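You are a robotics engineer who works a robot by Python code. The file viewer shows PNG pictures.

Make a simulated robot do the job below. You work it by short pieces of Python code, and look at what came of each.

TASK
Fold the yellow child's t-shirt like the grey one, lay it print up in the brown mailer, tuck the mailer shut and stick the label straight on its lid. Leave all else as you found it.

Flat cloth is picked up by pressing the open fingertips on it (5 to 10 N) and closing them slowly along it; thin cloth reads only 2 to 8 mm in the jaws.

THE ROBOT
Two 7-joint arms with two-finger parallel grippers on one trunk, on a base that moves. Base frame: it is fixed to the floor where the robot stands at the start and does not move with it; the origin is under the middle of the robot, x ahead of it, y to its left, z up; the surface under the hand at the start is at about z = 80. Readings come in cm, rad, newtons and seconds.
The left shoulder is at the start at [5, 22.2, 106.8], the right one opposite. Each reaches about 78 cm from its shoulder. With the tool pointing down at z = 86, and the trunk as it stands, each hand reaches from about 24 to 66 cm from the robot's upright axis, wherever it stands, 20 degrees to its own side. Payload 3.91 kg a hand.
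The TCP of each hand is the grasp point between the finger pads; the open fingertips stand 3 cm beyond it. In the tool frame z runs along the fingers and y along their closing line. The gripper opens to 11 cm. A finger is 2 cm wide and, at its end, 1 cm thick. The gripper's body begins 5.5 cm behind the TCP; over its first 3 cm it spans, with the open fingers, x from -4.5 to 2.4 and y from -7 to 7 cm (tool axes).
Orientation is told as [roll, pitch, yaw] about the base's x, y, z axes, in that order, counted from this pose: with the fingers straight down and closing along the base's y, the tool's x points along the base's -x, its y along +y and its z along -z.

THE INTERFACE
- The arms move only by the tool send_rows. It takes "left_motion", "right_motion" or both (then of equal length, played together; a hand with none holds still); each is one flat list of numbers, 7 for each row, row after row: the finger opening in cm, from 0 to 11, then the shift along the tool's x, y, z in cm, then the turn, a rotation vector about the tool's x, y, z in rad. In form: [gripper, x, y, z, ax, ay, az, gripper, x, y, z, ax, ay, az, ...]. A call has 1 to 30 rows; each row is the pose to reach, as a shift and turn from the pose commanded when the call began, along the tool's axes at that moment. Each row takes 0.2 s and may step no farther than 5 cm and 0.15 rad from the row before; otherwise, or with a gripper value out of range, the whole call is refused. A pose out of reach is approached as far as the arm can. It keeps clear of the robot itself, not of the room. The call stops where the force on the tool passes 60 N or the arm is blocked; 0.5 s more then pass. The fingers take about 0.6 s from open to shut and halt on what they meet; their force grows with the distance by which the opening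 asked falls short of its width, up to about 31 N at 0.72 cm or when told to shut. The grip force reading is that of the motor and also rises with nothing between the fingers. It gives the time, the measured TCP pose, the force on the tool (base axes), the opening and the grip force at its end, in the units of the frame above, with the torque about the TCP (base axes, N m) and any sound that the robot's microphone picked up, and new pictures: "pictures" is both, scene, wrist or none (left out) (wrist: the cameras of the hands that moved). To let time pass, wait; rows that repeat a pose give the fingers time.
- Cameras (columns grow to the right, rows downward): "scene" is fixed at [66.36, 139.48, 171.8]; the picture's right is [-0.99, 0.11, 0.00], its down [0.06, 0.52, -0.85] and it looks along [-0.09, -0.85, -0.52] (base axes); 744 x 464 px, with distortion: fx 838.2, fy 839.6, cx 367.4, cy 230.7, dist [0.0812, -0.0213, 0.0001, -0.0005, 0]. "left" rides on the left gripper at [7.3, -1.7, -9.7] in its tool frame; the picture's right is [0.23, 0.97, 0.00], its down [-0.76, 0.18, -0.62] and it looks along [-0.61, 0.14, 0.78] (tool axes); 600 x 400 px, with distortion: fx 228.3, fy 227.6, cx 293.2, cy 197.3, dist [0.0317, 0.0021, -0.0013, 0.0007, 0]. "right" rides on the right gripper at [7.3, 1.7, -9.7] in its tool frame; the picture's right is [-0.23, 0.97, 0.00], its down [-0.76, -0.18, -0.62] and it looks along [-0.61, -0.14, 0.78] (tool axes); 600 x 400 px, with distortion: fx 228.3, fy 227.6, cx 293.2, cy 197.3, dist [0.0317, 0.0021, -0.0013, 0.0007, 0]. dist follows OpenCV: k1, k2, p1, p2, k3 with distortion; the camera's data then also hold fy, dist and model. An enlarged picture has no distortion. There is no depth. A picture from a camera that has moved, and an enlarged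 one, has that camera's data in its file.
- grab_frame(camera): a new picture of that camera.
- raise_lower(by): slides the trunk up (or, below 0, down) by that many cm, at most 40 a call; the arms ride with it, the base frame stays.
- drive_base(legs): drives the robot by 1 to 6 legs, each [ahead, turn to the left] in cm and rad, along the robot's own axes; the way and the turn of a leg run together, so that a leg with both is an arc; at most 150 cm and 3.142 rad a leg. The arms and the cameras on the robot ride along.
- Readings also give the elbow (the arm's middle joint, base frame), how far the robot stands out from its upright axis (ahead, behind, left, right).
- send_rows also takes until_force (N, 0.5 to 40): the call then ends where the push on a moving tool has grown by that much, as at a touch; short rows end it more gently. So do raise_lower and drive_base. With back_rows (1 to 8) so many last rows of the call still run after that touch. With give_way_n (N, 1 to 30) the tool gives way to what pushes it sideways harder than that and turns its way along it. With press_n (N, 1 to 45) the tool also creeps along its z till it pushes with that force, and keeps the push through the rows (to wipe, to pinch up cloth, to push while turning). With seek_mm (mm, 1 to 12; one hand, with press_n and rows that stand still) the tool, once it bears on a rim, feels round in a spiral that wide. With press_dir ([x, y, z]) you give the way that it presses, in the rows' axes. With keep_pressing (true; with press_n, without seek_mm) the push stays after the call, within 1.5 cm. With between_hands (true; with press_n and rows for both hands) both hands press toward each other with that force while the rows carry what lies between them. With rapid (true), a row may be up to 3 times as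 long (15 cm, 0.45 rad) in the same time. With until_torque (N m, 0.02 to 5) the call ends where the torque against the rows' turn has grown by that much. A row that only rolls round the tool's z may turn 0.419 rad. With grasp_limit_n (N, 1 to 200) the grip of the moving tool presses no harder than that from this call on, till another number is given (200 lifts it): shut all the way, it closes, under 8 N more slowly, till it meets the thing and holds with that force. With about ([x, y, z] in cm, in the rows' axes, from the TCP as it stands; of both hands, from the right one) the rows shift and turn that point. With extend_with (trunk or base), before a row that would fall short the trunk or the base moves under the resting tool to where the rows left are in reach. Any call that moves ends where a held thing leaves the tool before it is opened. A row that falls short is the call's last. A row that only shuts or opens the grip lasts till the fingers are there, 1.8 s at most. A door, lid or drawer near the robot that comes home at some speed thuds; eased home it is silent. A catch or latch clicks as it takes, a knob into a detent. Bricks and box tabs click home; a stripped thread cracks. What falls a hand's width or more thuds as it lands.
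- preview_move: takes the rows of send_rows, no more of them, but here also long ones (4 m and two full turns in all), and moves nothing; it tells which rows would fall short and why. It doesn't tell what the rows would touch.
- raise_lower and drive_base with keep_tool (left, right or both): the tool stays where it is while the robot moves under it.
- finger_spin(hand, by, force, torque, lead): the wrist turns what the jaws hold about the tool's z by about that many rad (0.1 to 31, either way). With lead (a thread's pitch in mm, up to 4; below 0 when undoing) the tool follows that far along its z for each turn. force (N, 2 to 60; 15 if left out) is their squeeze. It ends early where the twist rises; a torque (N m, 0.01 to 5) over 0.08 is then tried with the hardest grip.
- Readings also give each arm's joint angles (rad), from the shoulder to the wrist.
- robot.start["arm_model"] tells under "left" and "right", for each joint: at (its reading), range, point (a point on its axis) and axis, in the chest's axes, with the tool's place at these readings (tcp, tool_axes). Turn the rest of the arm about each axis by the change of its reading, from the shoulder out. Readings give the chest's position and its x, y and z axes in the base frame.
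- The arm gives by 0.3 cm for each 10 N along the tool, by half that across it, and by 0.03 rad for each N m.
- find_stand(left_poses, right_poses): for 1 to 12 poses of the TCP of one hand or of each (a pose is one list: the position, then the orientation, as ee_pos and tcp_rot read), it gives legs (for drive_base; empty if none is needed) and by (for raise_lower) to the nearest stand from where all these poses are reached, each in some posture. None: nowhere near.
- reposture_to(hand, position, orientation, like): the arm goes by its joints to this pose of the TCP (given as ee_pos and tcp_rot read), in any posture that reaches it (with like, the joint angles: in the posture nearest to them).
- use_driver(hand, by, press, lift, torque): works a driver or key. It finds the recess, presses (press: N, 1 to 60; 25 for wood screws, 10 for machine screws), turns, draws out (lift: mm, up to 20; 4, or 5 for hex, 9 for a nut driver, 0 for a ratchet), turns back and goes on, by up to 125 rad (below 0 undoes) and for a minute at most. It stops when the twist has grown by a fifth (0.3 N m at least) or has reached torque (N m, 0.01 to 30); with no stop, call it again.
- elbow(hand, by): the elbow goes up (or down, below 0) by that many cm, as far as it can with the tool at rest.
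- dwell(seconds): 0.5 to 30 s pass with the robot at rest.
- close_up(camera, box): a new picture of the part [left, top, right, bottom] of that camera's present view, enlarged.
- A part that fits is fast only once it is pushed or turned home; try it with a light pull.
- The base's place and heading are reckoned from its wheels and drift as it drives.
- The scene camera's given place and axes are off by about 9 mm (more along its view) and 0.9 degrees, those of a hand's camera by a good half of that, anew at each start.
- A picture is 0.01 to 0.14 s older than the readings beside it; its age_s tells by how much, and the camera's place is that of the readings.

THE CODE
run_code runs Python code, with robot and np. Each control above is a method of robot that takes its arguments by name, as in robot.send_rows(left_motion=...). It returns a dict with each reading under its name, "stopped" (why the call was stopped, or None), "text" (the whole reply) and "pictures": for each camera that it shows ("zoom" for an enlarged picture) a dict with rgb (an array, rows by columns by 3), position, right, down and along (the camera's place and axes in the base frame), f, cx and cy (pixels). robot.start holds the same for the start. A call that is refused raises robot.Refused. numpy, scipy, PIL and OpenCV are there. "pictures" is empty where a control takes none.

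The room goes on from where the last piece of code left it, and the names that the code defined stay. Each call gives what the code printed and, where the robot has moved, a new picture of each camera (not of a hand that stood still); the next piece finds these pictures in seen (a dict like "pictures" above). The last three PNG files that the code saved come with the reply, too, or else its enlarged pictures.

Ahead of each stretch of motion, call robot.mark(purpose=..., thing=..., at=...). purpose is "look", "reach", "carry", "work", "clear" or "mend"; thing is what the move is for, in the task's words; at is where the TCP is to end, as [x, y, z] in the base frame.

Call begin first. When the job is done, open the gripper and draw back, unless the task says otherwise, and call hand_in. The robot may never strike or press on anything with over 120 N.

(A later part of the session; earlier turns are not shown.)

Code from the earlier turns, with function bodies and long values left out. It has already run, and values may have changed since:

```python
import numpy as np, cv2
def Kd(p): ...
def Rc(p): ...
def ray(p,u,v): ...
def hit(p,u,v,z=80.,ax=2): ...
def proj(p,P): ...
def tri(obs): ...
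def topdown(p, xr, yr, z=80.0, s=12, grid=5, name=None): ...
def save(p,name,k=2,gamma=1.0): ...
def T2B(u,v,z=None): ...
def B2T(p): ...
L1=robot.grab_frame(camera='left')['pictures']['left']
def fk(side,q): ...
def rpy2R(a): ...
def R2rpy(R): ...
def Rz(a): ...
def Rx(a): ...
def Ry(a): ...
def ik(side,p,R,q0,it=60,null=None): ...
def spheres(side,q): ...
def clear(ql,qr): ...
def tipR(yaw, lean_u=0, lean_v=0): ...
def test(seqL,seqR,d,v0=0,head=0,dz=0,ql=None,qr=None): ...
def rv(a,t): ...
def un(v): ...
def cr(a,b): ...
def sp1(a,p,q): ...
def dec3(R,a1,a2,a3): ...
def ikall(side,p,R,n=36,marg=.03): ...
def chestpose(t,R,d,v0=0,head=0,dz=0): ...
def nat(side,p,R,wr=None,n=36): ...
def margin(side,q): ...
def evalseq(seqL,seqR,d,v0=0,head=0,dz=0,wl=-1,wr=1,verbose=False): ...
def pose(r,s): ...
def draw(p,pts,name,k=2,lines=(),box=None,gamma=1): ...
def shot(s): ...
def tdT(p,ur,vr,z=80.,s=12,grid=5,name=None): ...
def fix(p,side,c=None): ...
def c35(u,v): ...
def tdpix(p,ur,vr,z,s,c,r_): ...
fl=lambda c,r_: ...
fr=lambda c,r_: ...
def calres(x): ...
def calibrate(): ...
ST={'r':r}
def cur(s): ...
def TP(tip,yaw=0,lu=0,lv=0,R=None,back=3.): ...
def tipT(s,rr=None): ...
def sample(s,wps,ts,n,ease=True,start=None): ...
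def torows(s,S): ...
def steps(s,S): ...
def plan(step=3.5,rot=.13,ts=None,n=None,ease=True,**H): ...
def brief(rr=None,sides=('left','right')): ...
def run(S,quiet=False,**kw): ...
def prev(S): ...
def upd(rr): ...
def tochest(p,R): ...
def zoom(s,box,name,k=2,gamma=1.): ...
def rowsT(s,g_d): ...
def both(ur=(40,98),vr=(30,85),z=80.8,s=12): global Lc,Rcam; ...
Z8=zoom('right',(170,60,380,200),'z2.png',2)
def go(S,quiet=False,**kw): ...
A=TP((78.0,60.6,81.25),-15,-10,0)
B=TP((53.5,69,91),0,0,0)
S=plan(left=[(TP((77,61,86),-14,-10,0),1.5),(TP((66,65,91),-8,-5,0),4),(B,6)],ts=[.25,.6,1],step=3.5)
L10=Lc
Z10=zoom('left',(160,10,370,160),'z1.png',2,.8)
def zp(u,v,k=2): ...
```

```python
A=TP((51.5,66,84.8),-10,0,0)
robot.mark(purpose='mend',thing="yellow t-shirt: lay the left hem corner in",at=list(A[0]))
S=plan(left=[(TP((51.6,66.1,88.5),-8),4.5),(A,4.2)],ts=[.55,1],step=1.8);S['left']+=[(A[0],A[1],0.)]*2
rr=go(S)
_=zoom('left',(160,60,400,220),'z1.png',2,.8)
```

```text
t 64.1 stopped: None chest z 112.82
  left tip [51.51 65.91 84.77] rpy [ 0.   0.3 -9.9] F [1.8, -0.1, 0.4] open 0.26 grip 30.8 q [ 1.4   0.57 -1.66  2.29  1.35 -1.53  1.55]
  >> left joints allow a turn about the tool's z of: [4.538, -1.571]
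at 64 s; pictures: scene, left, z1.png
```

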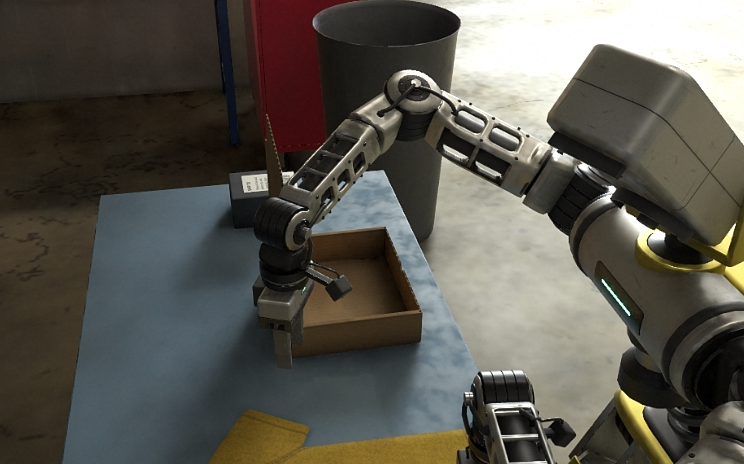

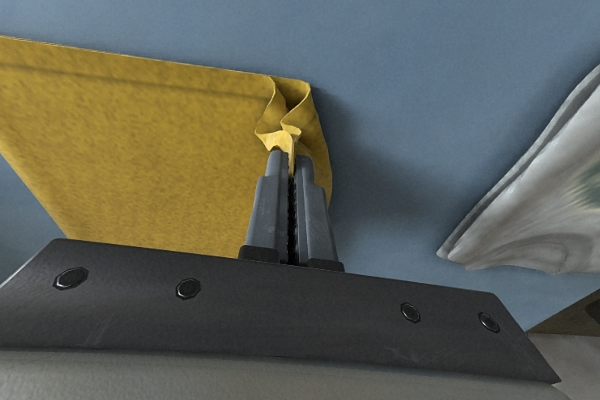

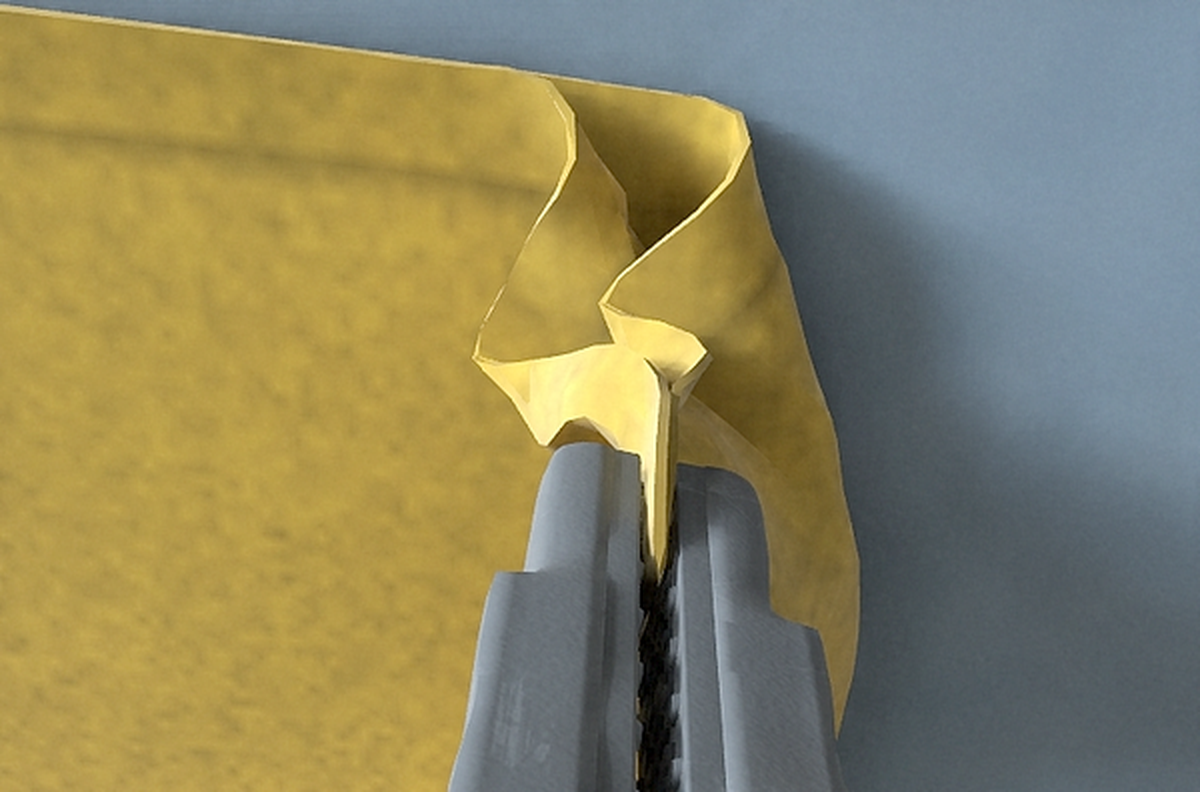

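```python
A=TP((48.3,64.2,81.6),0,0,-38)
robot.mark(purpose='mend',thing="yellow t-shirt: lay the left hem corner in",at=list(A[0]))
S=plan(left=[(TP((49,70,85.6),-3,0,5),0),(TP((48.3,72,84.8),0,0,10),0),(TP((48.2,68.5,85.3),0,0,-12),0),(TP((48.2,65.4,83.8),0,0,-30),0),(A,0)],step=1.3,rot=.1)
print(len(S['left']));rr=go(S)
if rr: both();_=zoom('left',(130,20,430,220),'z1.png',2,.8)
```

```text
32
NOT RUN: 32 left hand would fall short: row 11, 12, 13 (row 11: joint 4 at its end (1 is at the shoulder); short by 0.6 cm and 0.017 rad; another posture of the arm reaches the last pose; with extend_with the robot looks for a place from which the rows are in reach)
at 64 s; pictures: scene
```

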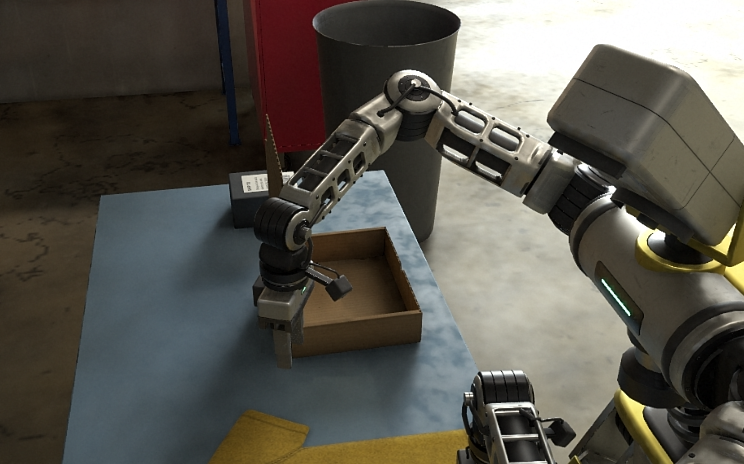

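```python
S=plan(left=[(TP((49.2,70,85.6),-3,2,-2),0),(TP((48.4,72,84.8),0,3,-5),0),(TP((48.2,68.5,85.3),0,2,-17),0),(TP((48.2,65.4,83.8),0,0,-31),0),(A,0)],step=1.3,rot=.1)
print(len(S['left']));rr=go(S)
if rr: both();_=zoom('left',(130,20,430,220),'z1.png',2,.8)
```

```text
26
t 69.6 stopped: None chest z 112.79
  left tip [48.31 64.18 81.63] rpy [37.8  0.1 -0.1] F [2.7, -0.8, -0.3] open 0.26 grip 30.8 q [ 1.57 -0.12 -2.04  1.86  1.69 -1.73  1.97]
  >> left joints allow a turn about the tool's z of: [4.887, -1.047]
at 70 s; pictures: scene, left, td_hands.png, z1.png
```

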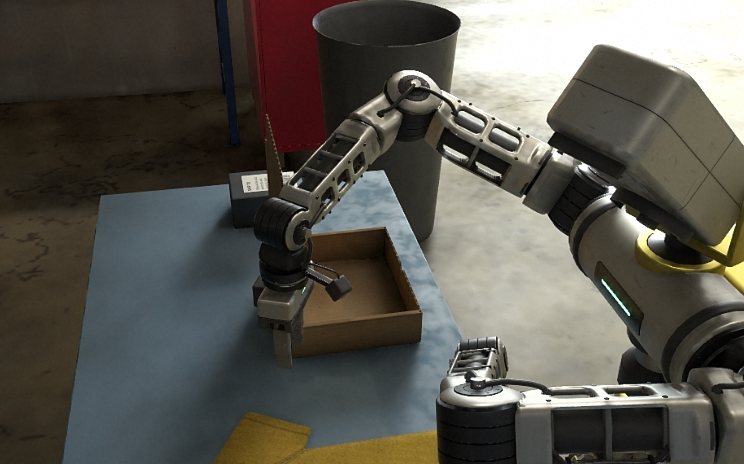

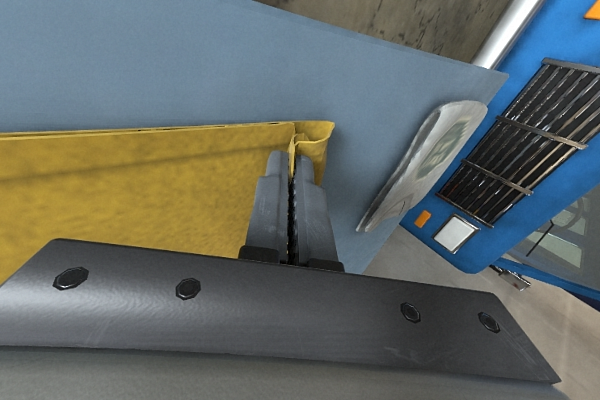

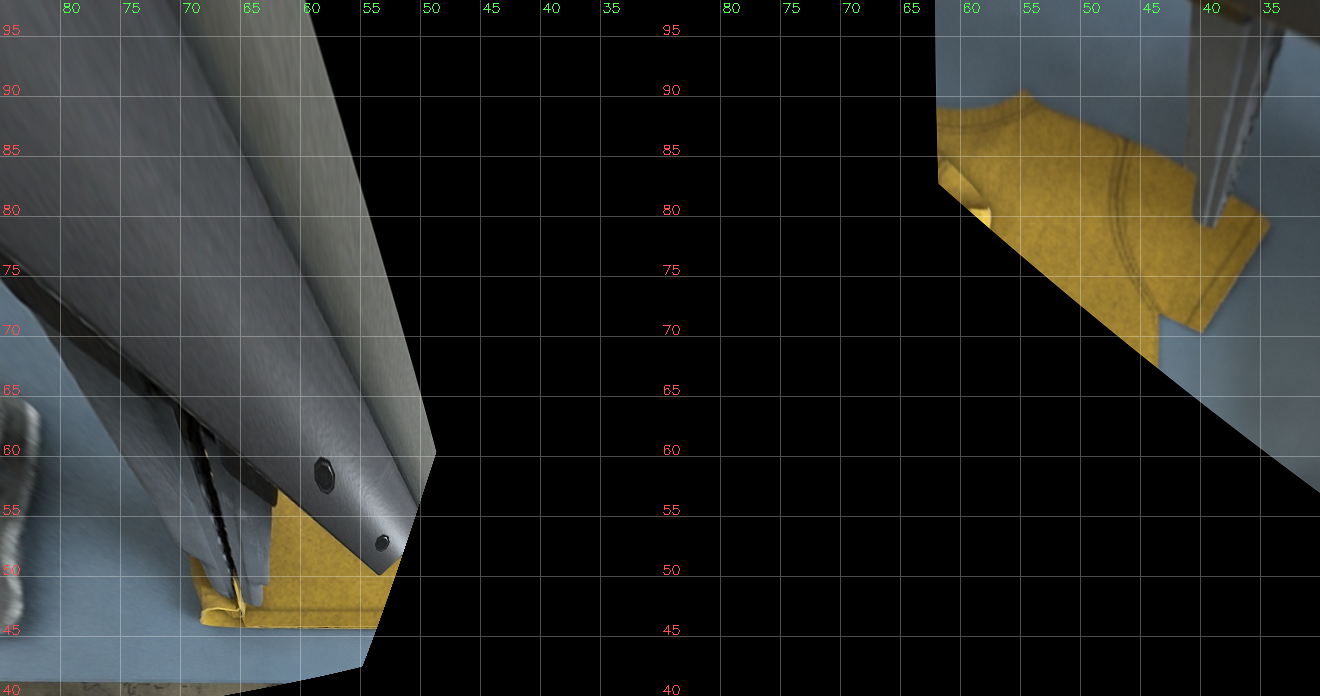

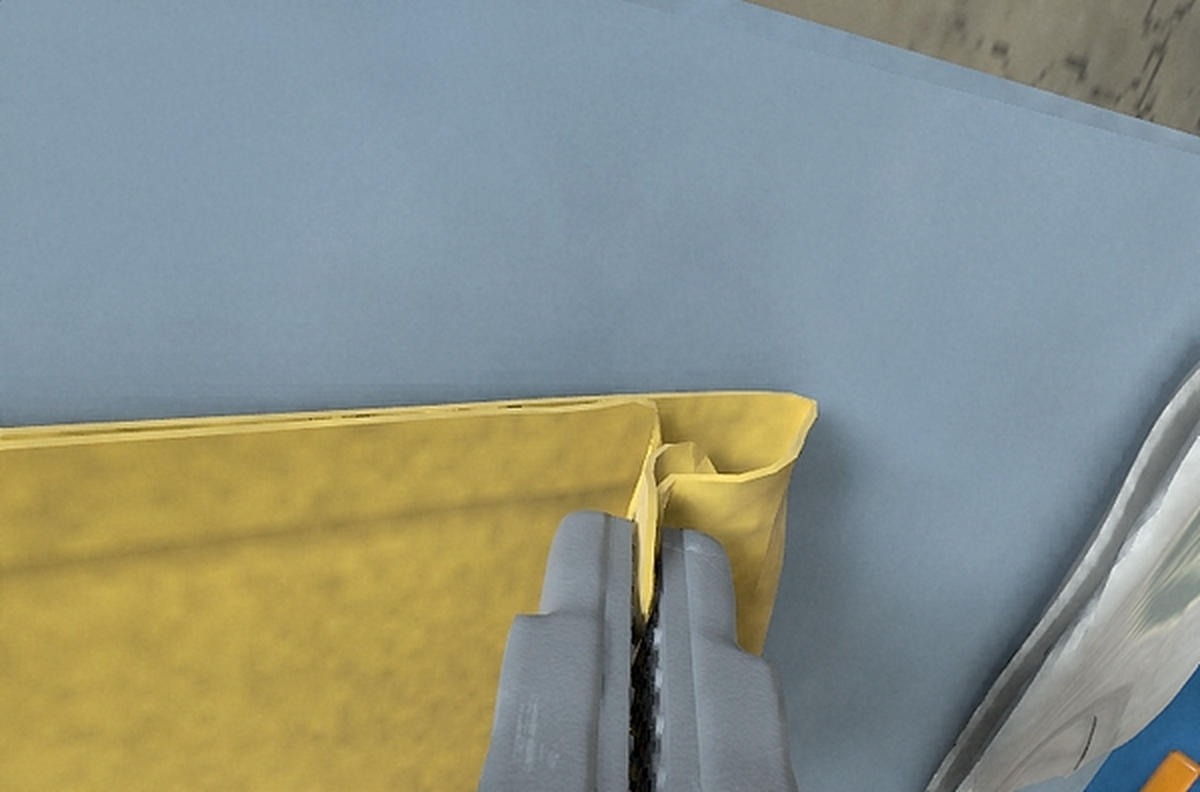

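```python
robot.mark(purpose='clear',thing="yellow t-shirt, left hem corner",at=list(TP((49,58,86),0,0,-5)[0]))
S=plan(left=[(TP((48.3,64.0,81.7),0,0,-37),1.5),(TP((48.3,61,81.4),0,0,-18),1.5),(TP((48.8,58.5,85),0,0,-8),2)],ts=[.25,.7,1],step=1.3,rot=.1);rr=go(S)
if rr:
    A=TP((49.2,47,85),0,0,0);B=TP((78.0,36.9,85),-32,-6,0)
    robot.mark(purpose='reach',thing="yellow t-shirt, right sleeve and right hem corner",at=list(A[0]))
    S=plan(left=[(TP((49.2,53,87.5),0,0,0),3),(A,3.5)],right=[(TP((76.5,37.2,89),-30,-3,0),4),(B,3.5)],step=2.5);rr=go(S)
    both()
```

```text
t 72.5 stopped: None chest z 112.79
  left tip [48.81 58.53 85.03] rpy [ 8.  -0.2 -0.1] F [1.1, 0.6, -1.2] open 1.92 grip 0.1 q [ 1.62  0.12 -1.82  2.1   1.54 -1.47  1.97]
  >> left joints allow a turn about the tool's z of: [4.887, -1.047]
t 74.1 stopped: None chest z 112.77
  left tip [49.19 46.99 84.99] rpy [-0.2  0.1 -0.1] F [1.8, 0.7, 0.2] open 3.33 grip 0.0 q [ 1.56 -0.13 -1.76  1.8   1.52 -1.39  1.94]
  right tip [78.08 36.91 84.96] rpy [  3.5  -5.2 -32.3] F [-0.5, -0.2, 2.1] open 3.46 grip 0.0 q [ 1.8   0.56 -2.16  1.38 -1.35  1.08 -1.85]
  >> left joints allow a turn about the tool's z of: [4.887, -1.047] | right joints allow a turn about the tool's z of: [4.887, -1.047]
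at 74 s; pictures: scene, right, left, td_hands.png
```

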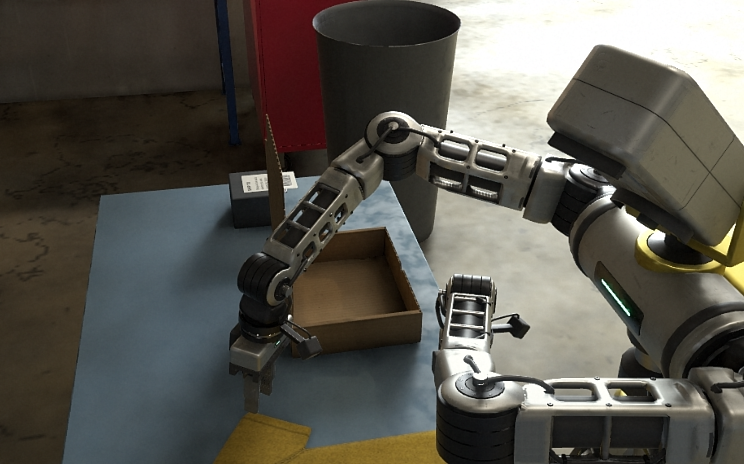

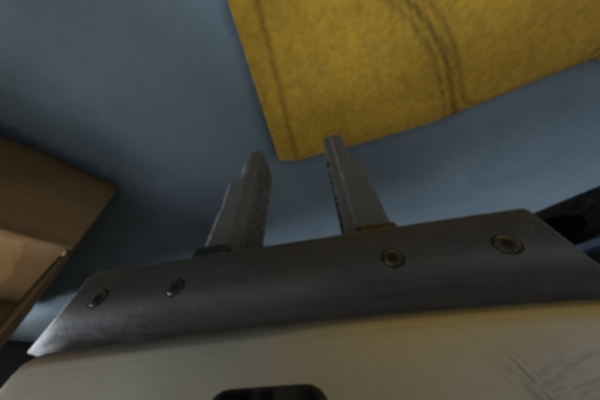

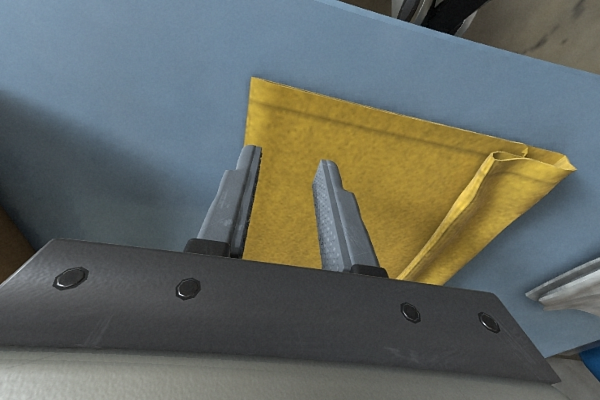

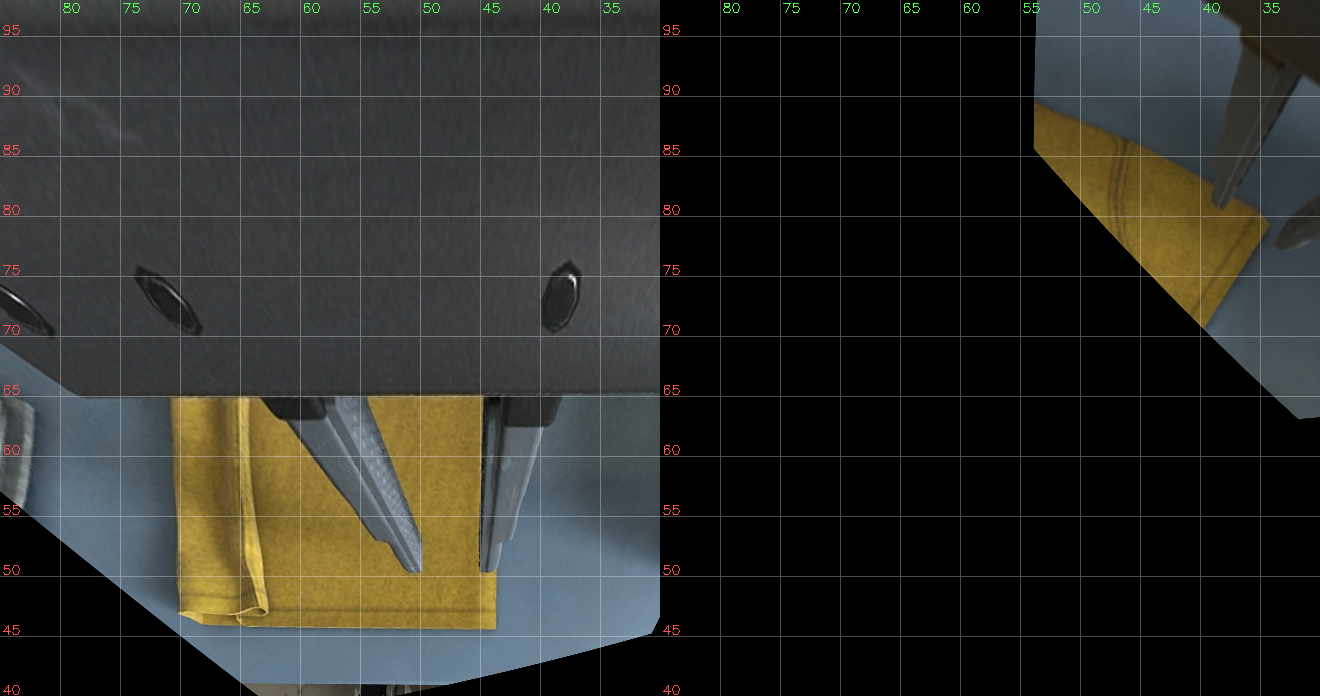

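```python
A=TP((48.3,45.7,80.02),0,0,0);B=TP((78.2,37.7,80.02),-32,0,0)
robot.mark(purpose='reach',thing="yellow t-shirt, right sleeve and right hem corner",at=list(A[0]))
S=plan(left=[(TP((48.35,45.75,81.6),0),3.5),(A,3.5)],right=[(TP((78.2,37.65,81.6),-32),3.5),(B,3.5)],ts=[.55,1],step=1.1);rr=go(S)
_=zoom('left',(180,80,390,220),'z1.png',1.5,.8);_=zoom('right',(190,80,400,220),'z2.png',1.5,.7)
```

```text
t 76.0 stopped: None chest z 112.28
  left tip [48.25 45.68 80.23] rpy [-0.2  0.  -0.1] F [1.4, 0.4, 5.5] open 3.33 grip 0.4 q [ 1.5  -0.21 -1.86  1.73  1.46 -1.31  1.96]
  right tip [78.12 37.63 80.28] rpy [ -0.2  -0.2 -31.8] F [-2.0, -0.9, 6.5] open 3.46 grip 0.0 q [ 1.67  0.47 -2.13  1.18 -1.27  1.13 -1.96]
  >> left joints allow a turn about the tool's z of: [4.887, -1.047] | right joints allow a turn about the tool's z of: [5.061, -1.047]
at 76 s; pictures: scene, right, left, z1.png, z2.png
```

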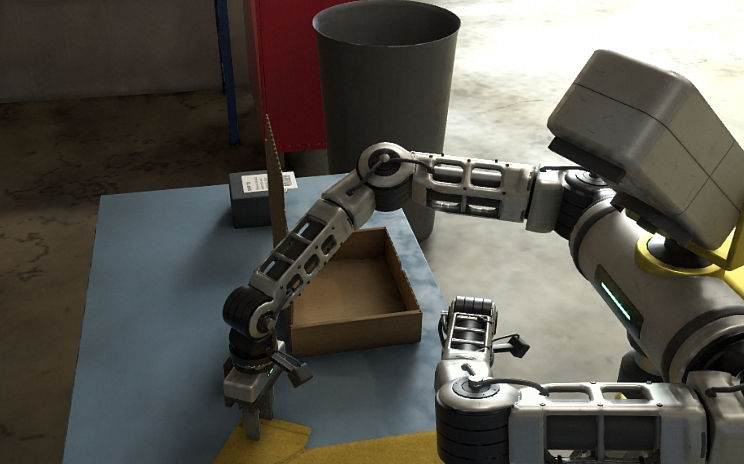

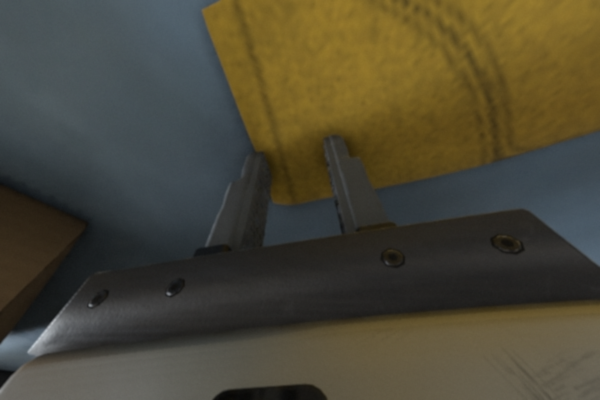

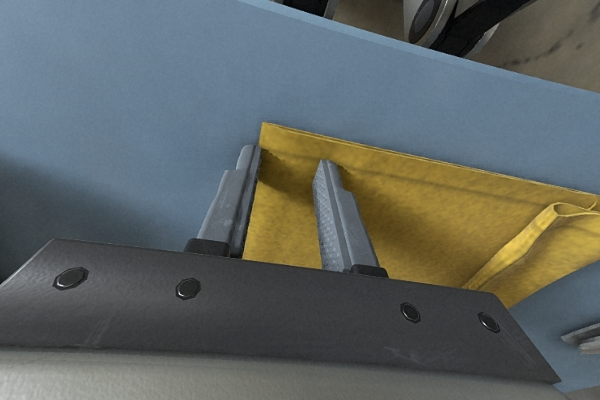

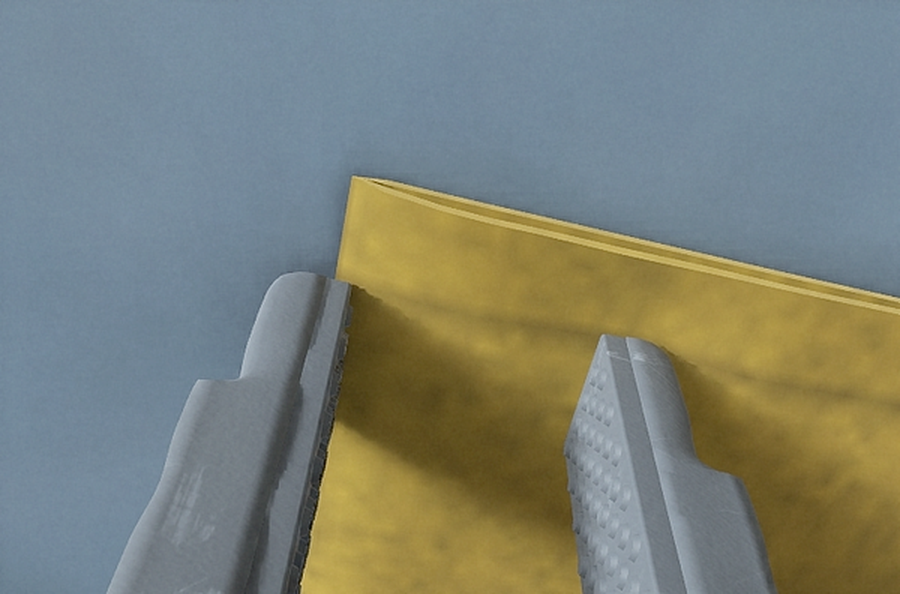

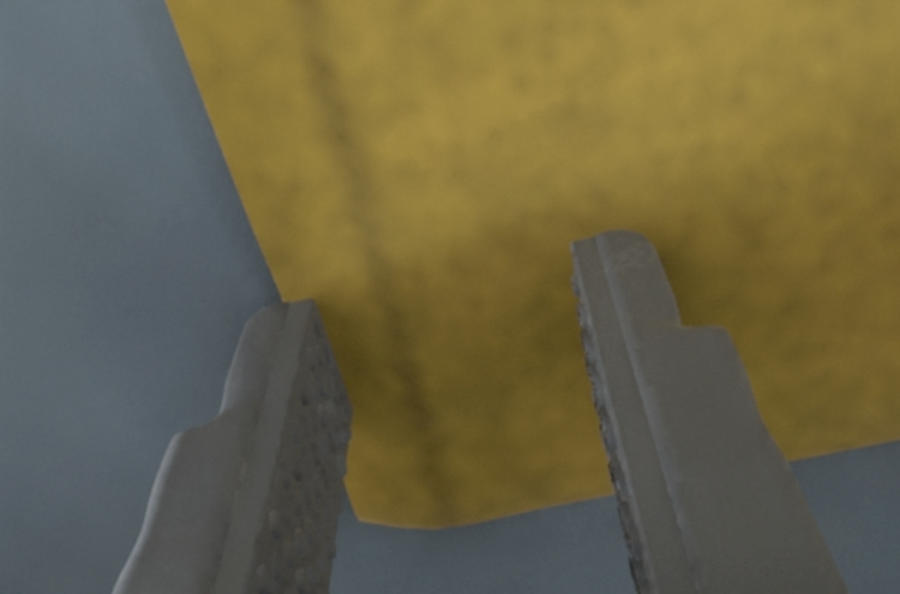

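```python
robot.mark(purpose='work',thing="yellow t-shirt: pinch up right sleeve and hem corner",at=list(TP((48.3,47.2,80.2),0)[0]))
gs=[3.0,2.6,2.2,1.8,1.4,1.0,0.,0.,0.]
sh=lambda g:(3.4-max(g,.4))/2
rr=robot.send_rows(left_motion=rowsT('left',[(g,(0,sh(g),0)) for g in gs]),right_motion=rowsT('right',[(g,(.53*sh(g),.85*sh(g),0)) for g in gs]),press_n=6.5);upd(rr)
_=zoom('left',(180,80,390,220),'z1.png',1.5,.8);_=zoom('right',(190,80,400,220),'z2.png',1.5,.7)
```

```text
t 78.4 stopped: None chest z 112.27
  left tip [48.27 47.06 80.23] rpy [-0.1 -0.2 -0. ] F [1.6, -2.1, 6.5] open 0.42 grip 19.2 q [ 1.51 -0.16 -1.86  1.78  1.44 -1.31  1.97]
  right tip [78.98 38.95 80.28] rpy [ -0.3  -0.3 -32. ] F [-1.2, -1.3, 6.1] open 0.38 grip 31.0 q [ 1.65  0.41 -2.12  1.12 -1.26  1.15 -1.96]
  >> left joints allow a turn about the tool's z of: [4.887, -1.047] | right joints allow a turn about the tool's z of: [5.061, -1.047]
at 78 s; pictures: scene, right, left, z1.png, z2.png
```

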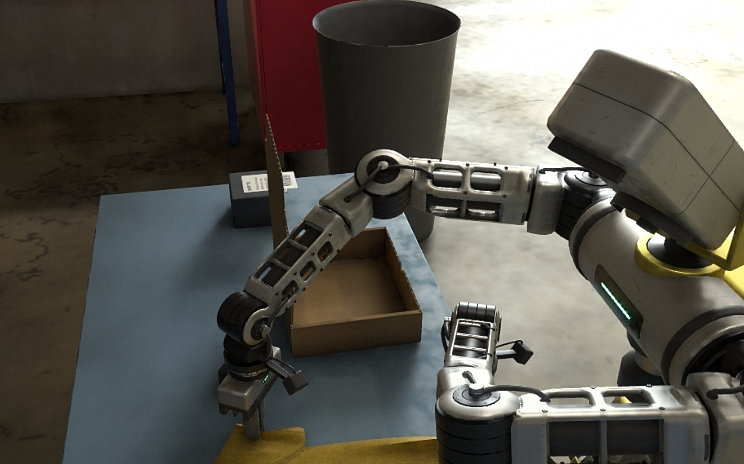

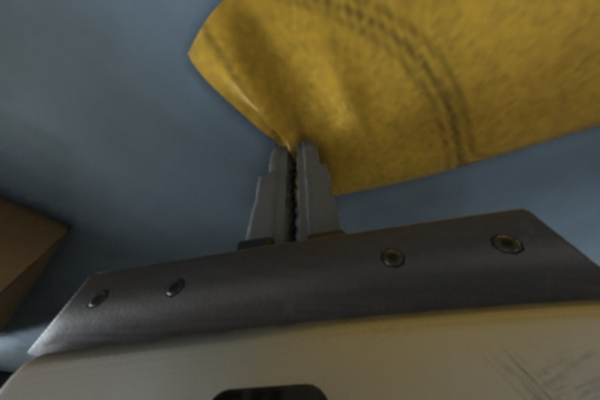

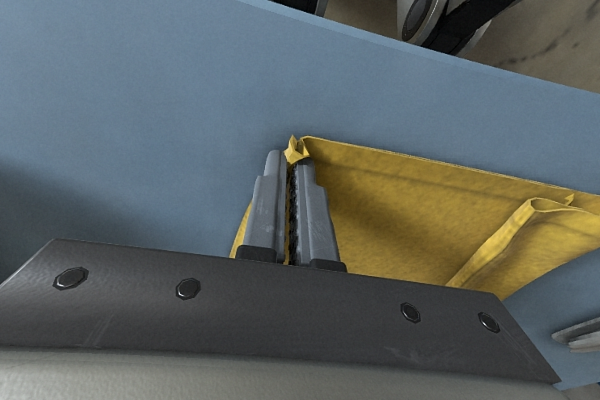

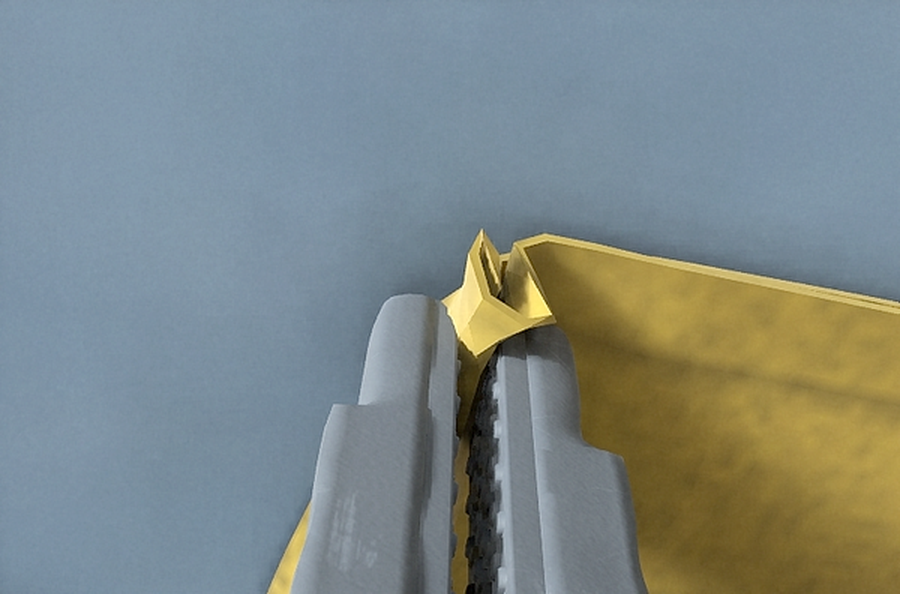

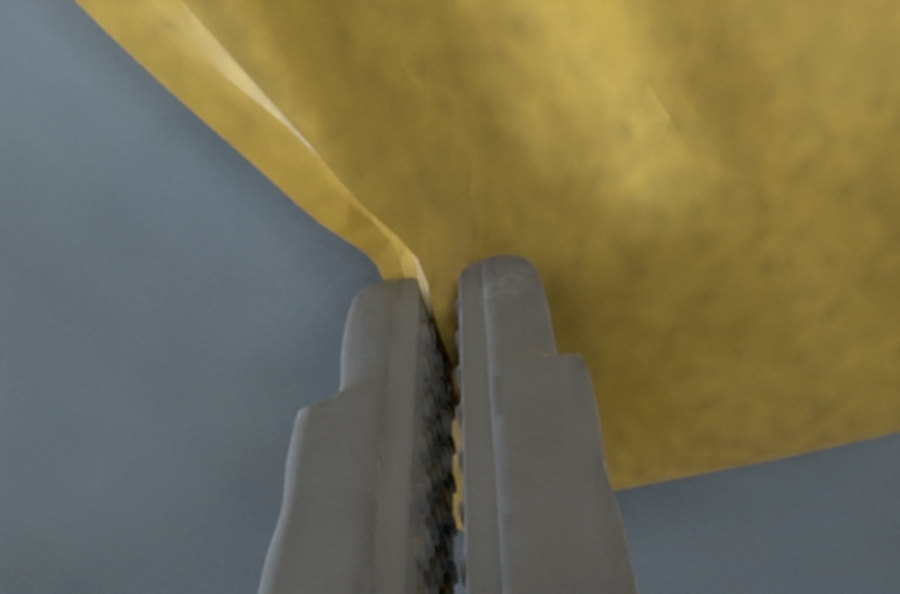

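```python
B=TP((79.6,62.4,82.6),25,-22,22);A=TP((48.3,54.4,81.7),0,0,38)
robot.mark(purpose='work',thing="yellow t-shirt: fold the right side in",at=list(B[0]))
S=plan(right=[(TP((79,41.8,86.6),-26,-3,-8),0),(TP((79.2,51,91.2),-2,-10,2),0),(TP((79.5,59.3,87.8),18,-18,16),0),(B,0)],
       left=[(TP((48.3,48,82.8),0,0,-3),0),(TP((48.3,51,84.4),0,0,8),0),(TP((48.3,53.5,83.4),0,0,26),0),(A,0)],step=1.9,rot=.1)
print(len(S['left']));rr=go(S)
if rr: both()
```

```text
33
t 85.9 stopped: None chest z 112.58
  right tip [79.56 62.43 82.64] rpy [-28.4 -11.3  23.5] F [-1.8, 0.1, 0.8] open 0.38 grip 30.6 q [ 1.51 -0.38 -2.05  0.64 -1.75  1.41 -2.39]
  left tip [48.3  54.41 81.66] rpy [-38.    0.   -0.1] F [0.9, 0.3, 1.8] open 0.42 grip 19.2 q [ 1.31  0.61 -1.91  2.32  0.88 -0.74  1.89]
  >> left joints allow a turn about the tool's z of: [6.283, -2.094] | right joints allow a turn about the tool's z of: [5.411, -0.524]
at 86 s; pictures: scene, right, left, td_hands.png
```

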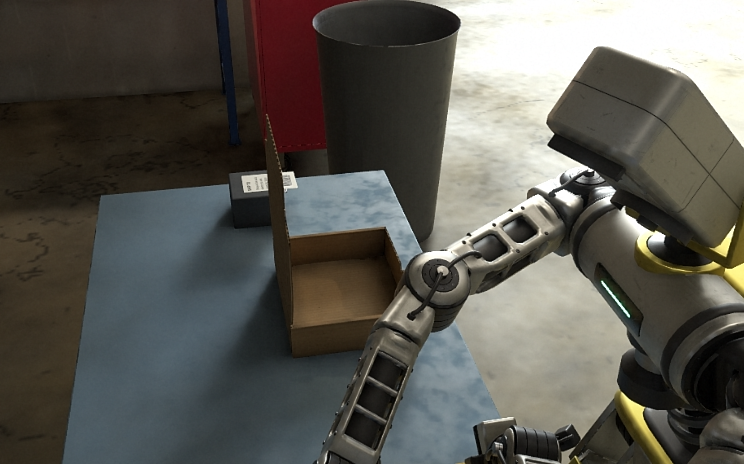

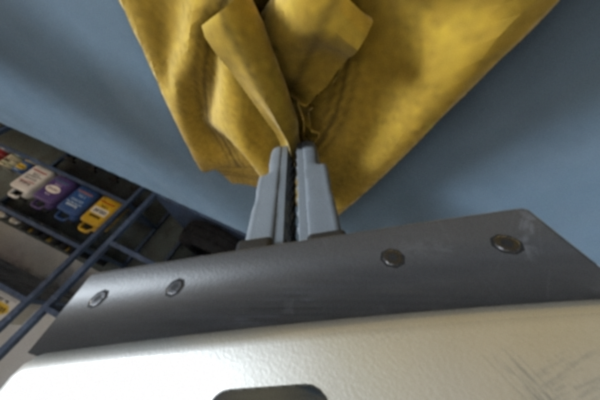

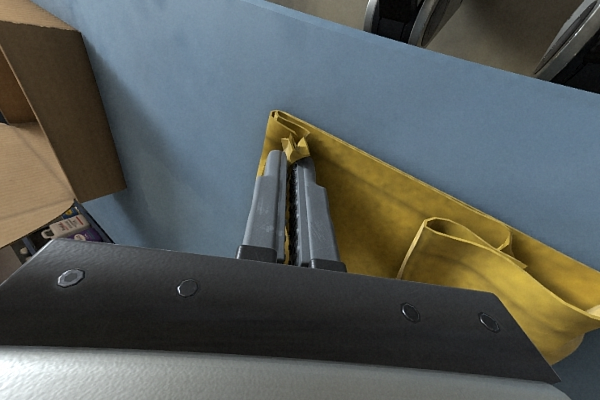

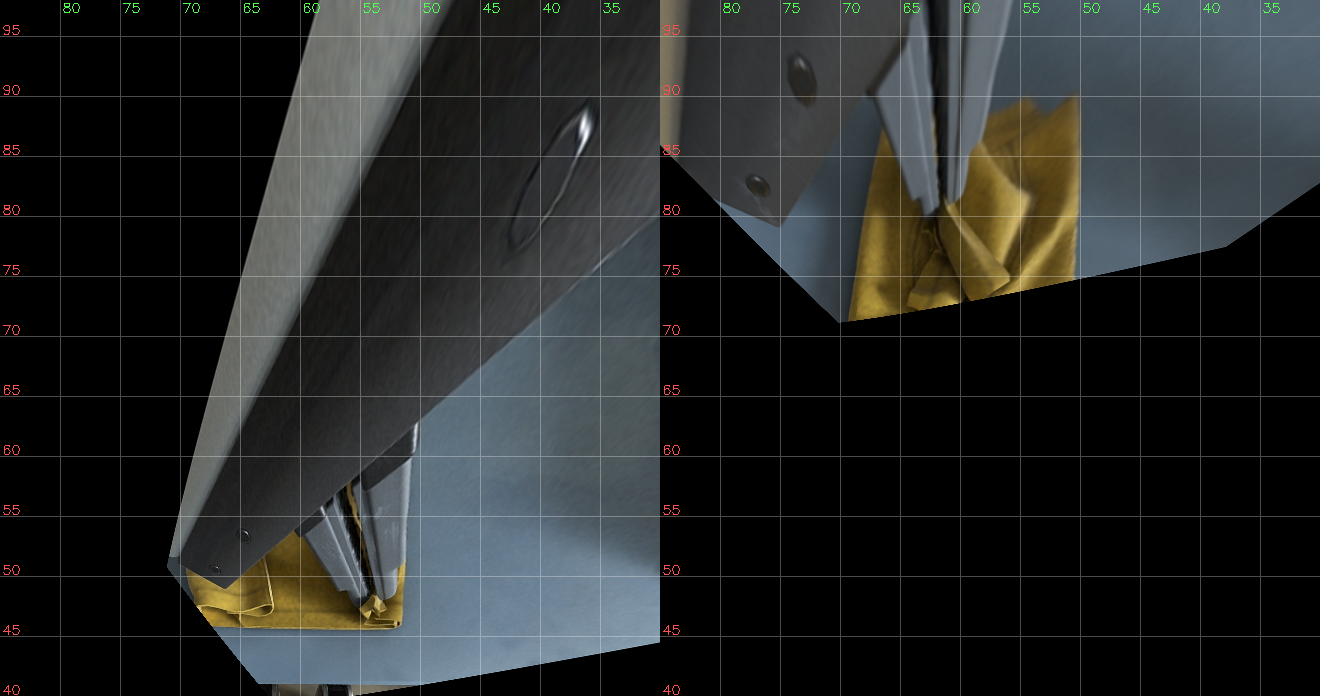

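```python
robot.mark(purpose='clear',thing="yellow t-shirt, right flap",at=list(TP((78,63,90),20,-12,0)[0]))
S=plan(right=[(TP((79.5,62.5,82.5),25,-22,21),1.6),(TP((78.5,65.3,82.1),25,-14,6),1.6),(TP((77,65,87),25,-12,0),2.5)],
       left=[(TP((48.3,54.6,81.7),0,0,37),1.6),(TP((48.3,58,81.2),0,0,14),1.6),(TP((49,60.5,86),0,0,6),2.5)],ts=[.22,.65,1],step=1.4,rot=.1)
rr=go(S)
if rr:
    A=TP((55,68,93),-45,0,8);B=TP((64,51,95),45,0,-8)
    robot.mark(purpose='reach',thing="yellow t-shirt, folded strip",at=list(A[0]))
    S=plan(left=[(TP((51,65,91),-18,0,7),3),(A,4)],right=[(TP((72,58,93),32,-8,-4),3),(B,4)],step=3);rr=go(S)
    both()
```

```text
t 89.6 stopped: None chest z 112.3
  right tip [77.01 64.93 87.02] rpy [ -5.3 -10.8  25.3] F [-1.0, -1.1, 1.0] open 2.46 grip 0.0 q [ 1.62 -0.1  -1.81  1.02 -1.59  1.3  -2.43]
  left tip [48.98 60.48 86.05] rpy [-5.9 -0.2 -0. ] F [1.2, 0.0, -0.5] open 2.46 grip 0.0 q [ 1.65  0.4  -1.82  2.31  1.44 -1.27  1.92]
  >> left joints allow a turn about the tool's z of: [4.887, -1.047] | right joints allow a turn about the tool's z of: [5.411, -0.524]
t 92.0 stopped: None chest z 112.25
  left tip [55.05 67.99 93.  ] rpy [ -5.8  -5.6 -45. ] F [1.4, -0.6, -0.6] open 3.97 grip 0.1 q [ 1.77  0.78 -1.69  2.27  1.72 -1.36  0.69]
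  right tip [64.03 51.   95.  ] rpy [ 5.7 -5.7 44.9] F [1.0, -0.2, 0.5] open 3.97 grip 0.1 q [ 1.78  0.58 -1.68  1.87 -1.35  1.4  -2.66]
  >> left joints allow a turn about the tool's z of: [3.665, -2.269] | right joints allow a turn about the tool's z of: [6.109, -0.349]
at 92 s; pictures: scene, right, left, td_hands.png
```

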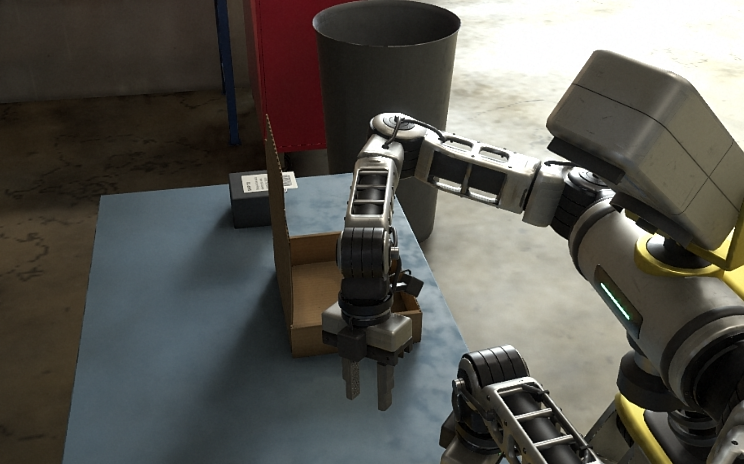

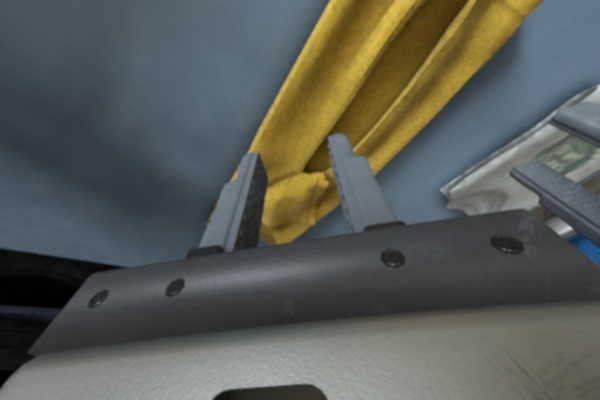

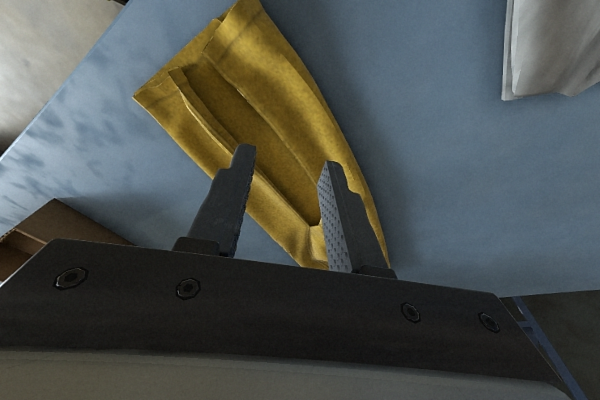

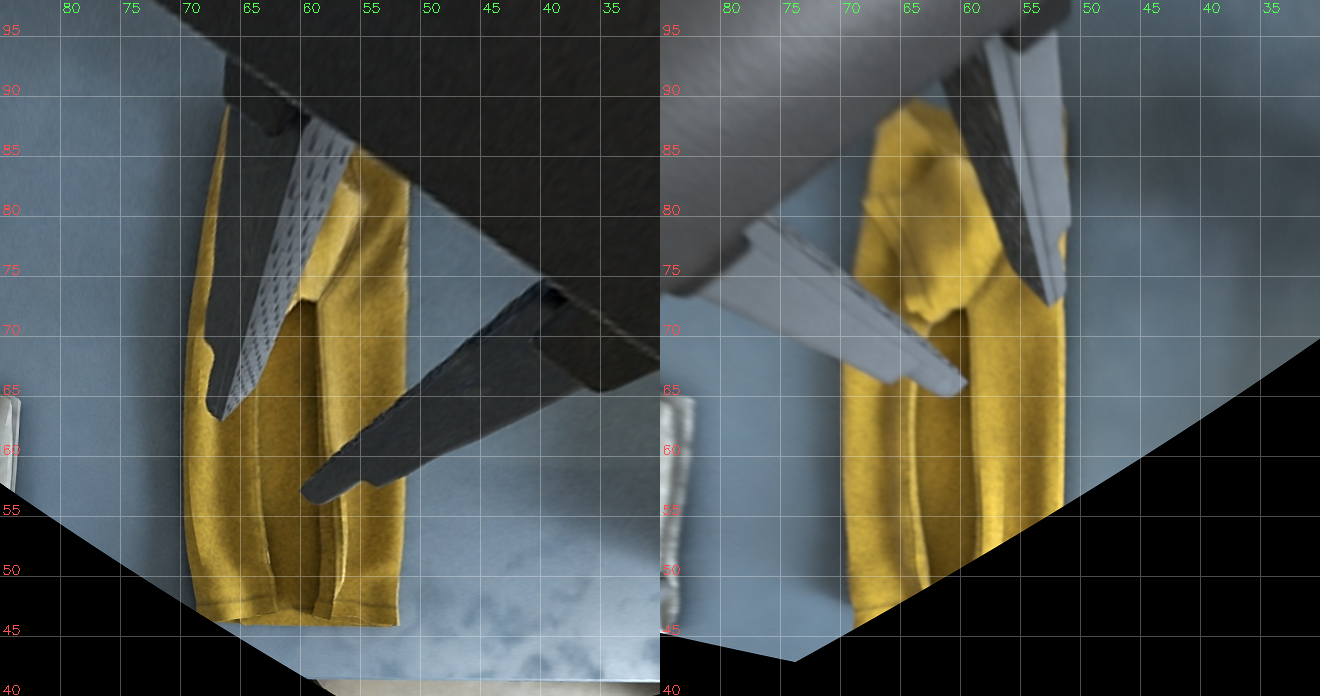

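```python
A=TP((57,66.8,80.45),-45,-3,3);B=TP((65,54.2,80.45),40,3,-3)
robot.mark(purpose='reach',thing="yellow t-shirt, folded strip",at=list(A[0]))
S=plan(left=[(TP((56.8,67,84),-45,-3,4),1.2),(A,1.0)],right=[(TP((64.8,53.9,84),41,3,-4),1.2),(B,1.0)],ts=[.62,1],step=2.2);rr=go(S)
```

```text
t 94.5 stopped: None chest z 112.46
  left tip [57.01 66.82 80.51] rpy [  0.3  -4.2 -45. ] F [1.2, 0.7, 4.6] open 1.09 grip 0.2 q [ 1.54  0.6  -1.92  2.14  1.29 -1.23  0.8 ]
  right tip [65.06 54.19 80.57] rpy [ 4.1  0.2 40. ] F [-1.9, -0.3, 6.2] open 1.06 grip 0.0 q [ 1.54  0.36 -1.86  1.65 -1.56  1.23 -2.56]
  >> left joints allow a turn about the tool's z of: [3.84, -2.269] | right joints allow a turn about the tool's z of: [5.585, -0.349]
at 95 s; pictures: scene, right, left
```

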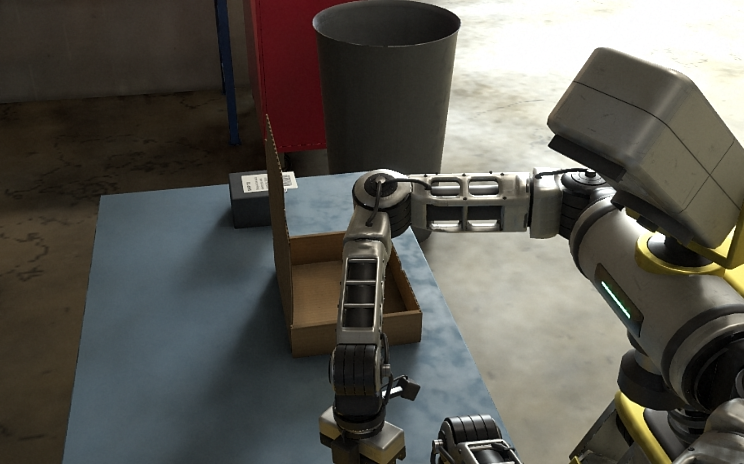

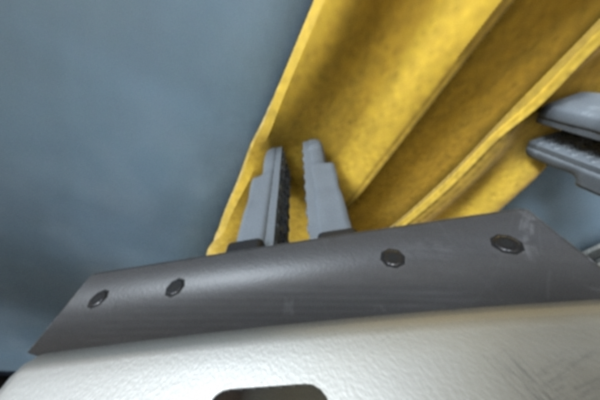

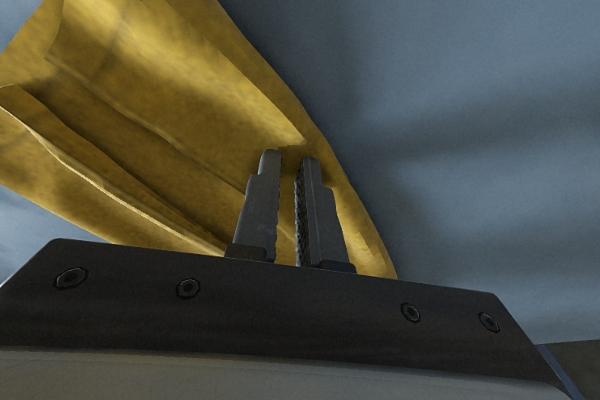

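```python
robot.mark(purpose='work',thing="yellow t-shirt: slide the strip to the table edge",at=list(TP((49.6,66.8,80.5),-45,-3,3)[0]))
n=9;ds=[-7.4*(1-np.cos(np.pi*(i+1)/n))/2 for i in range(n)]
rr=robot.send_rows(left_motion=rowsT('left',[(1.0,(d,0,0)) for d in ds]),right_motion=rowsT('right',[(1.0,(d,0,0.03)) for d in ds]));upd(rr)
both(ur=(33,90))
```

```text
t 96.7 stopped: None chest z 112.27
  left tip [49.63 66.81 80.53] rpy [  0.4  -4.3 -45. ] F [2.1, -0.8, 4.0] open 1.06 grip 0.0 q [ 1.52  0.59 -1.96  2.38  1.16 -1.29  1.08]
  right tip [57.73 54.19 80.57] rpy [ 4.  0. 40.] F [1.3, -0.1, 4.2] open 1.09 grip 0.1 q [ 1.56  0.41 -1.89  1.94 -1.66  1.22 -2.3 ]
  >> left joints allow a turn about the tool's z of: [4.363, -2.269] | right joints allow a turn about the tool's z of: [5.585, -0.698]
at 97 s; pictures: scene, right, left, td_hands.png
```

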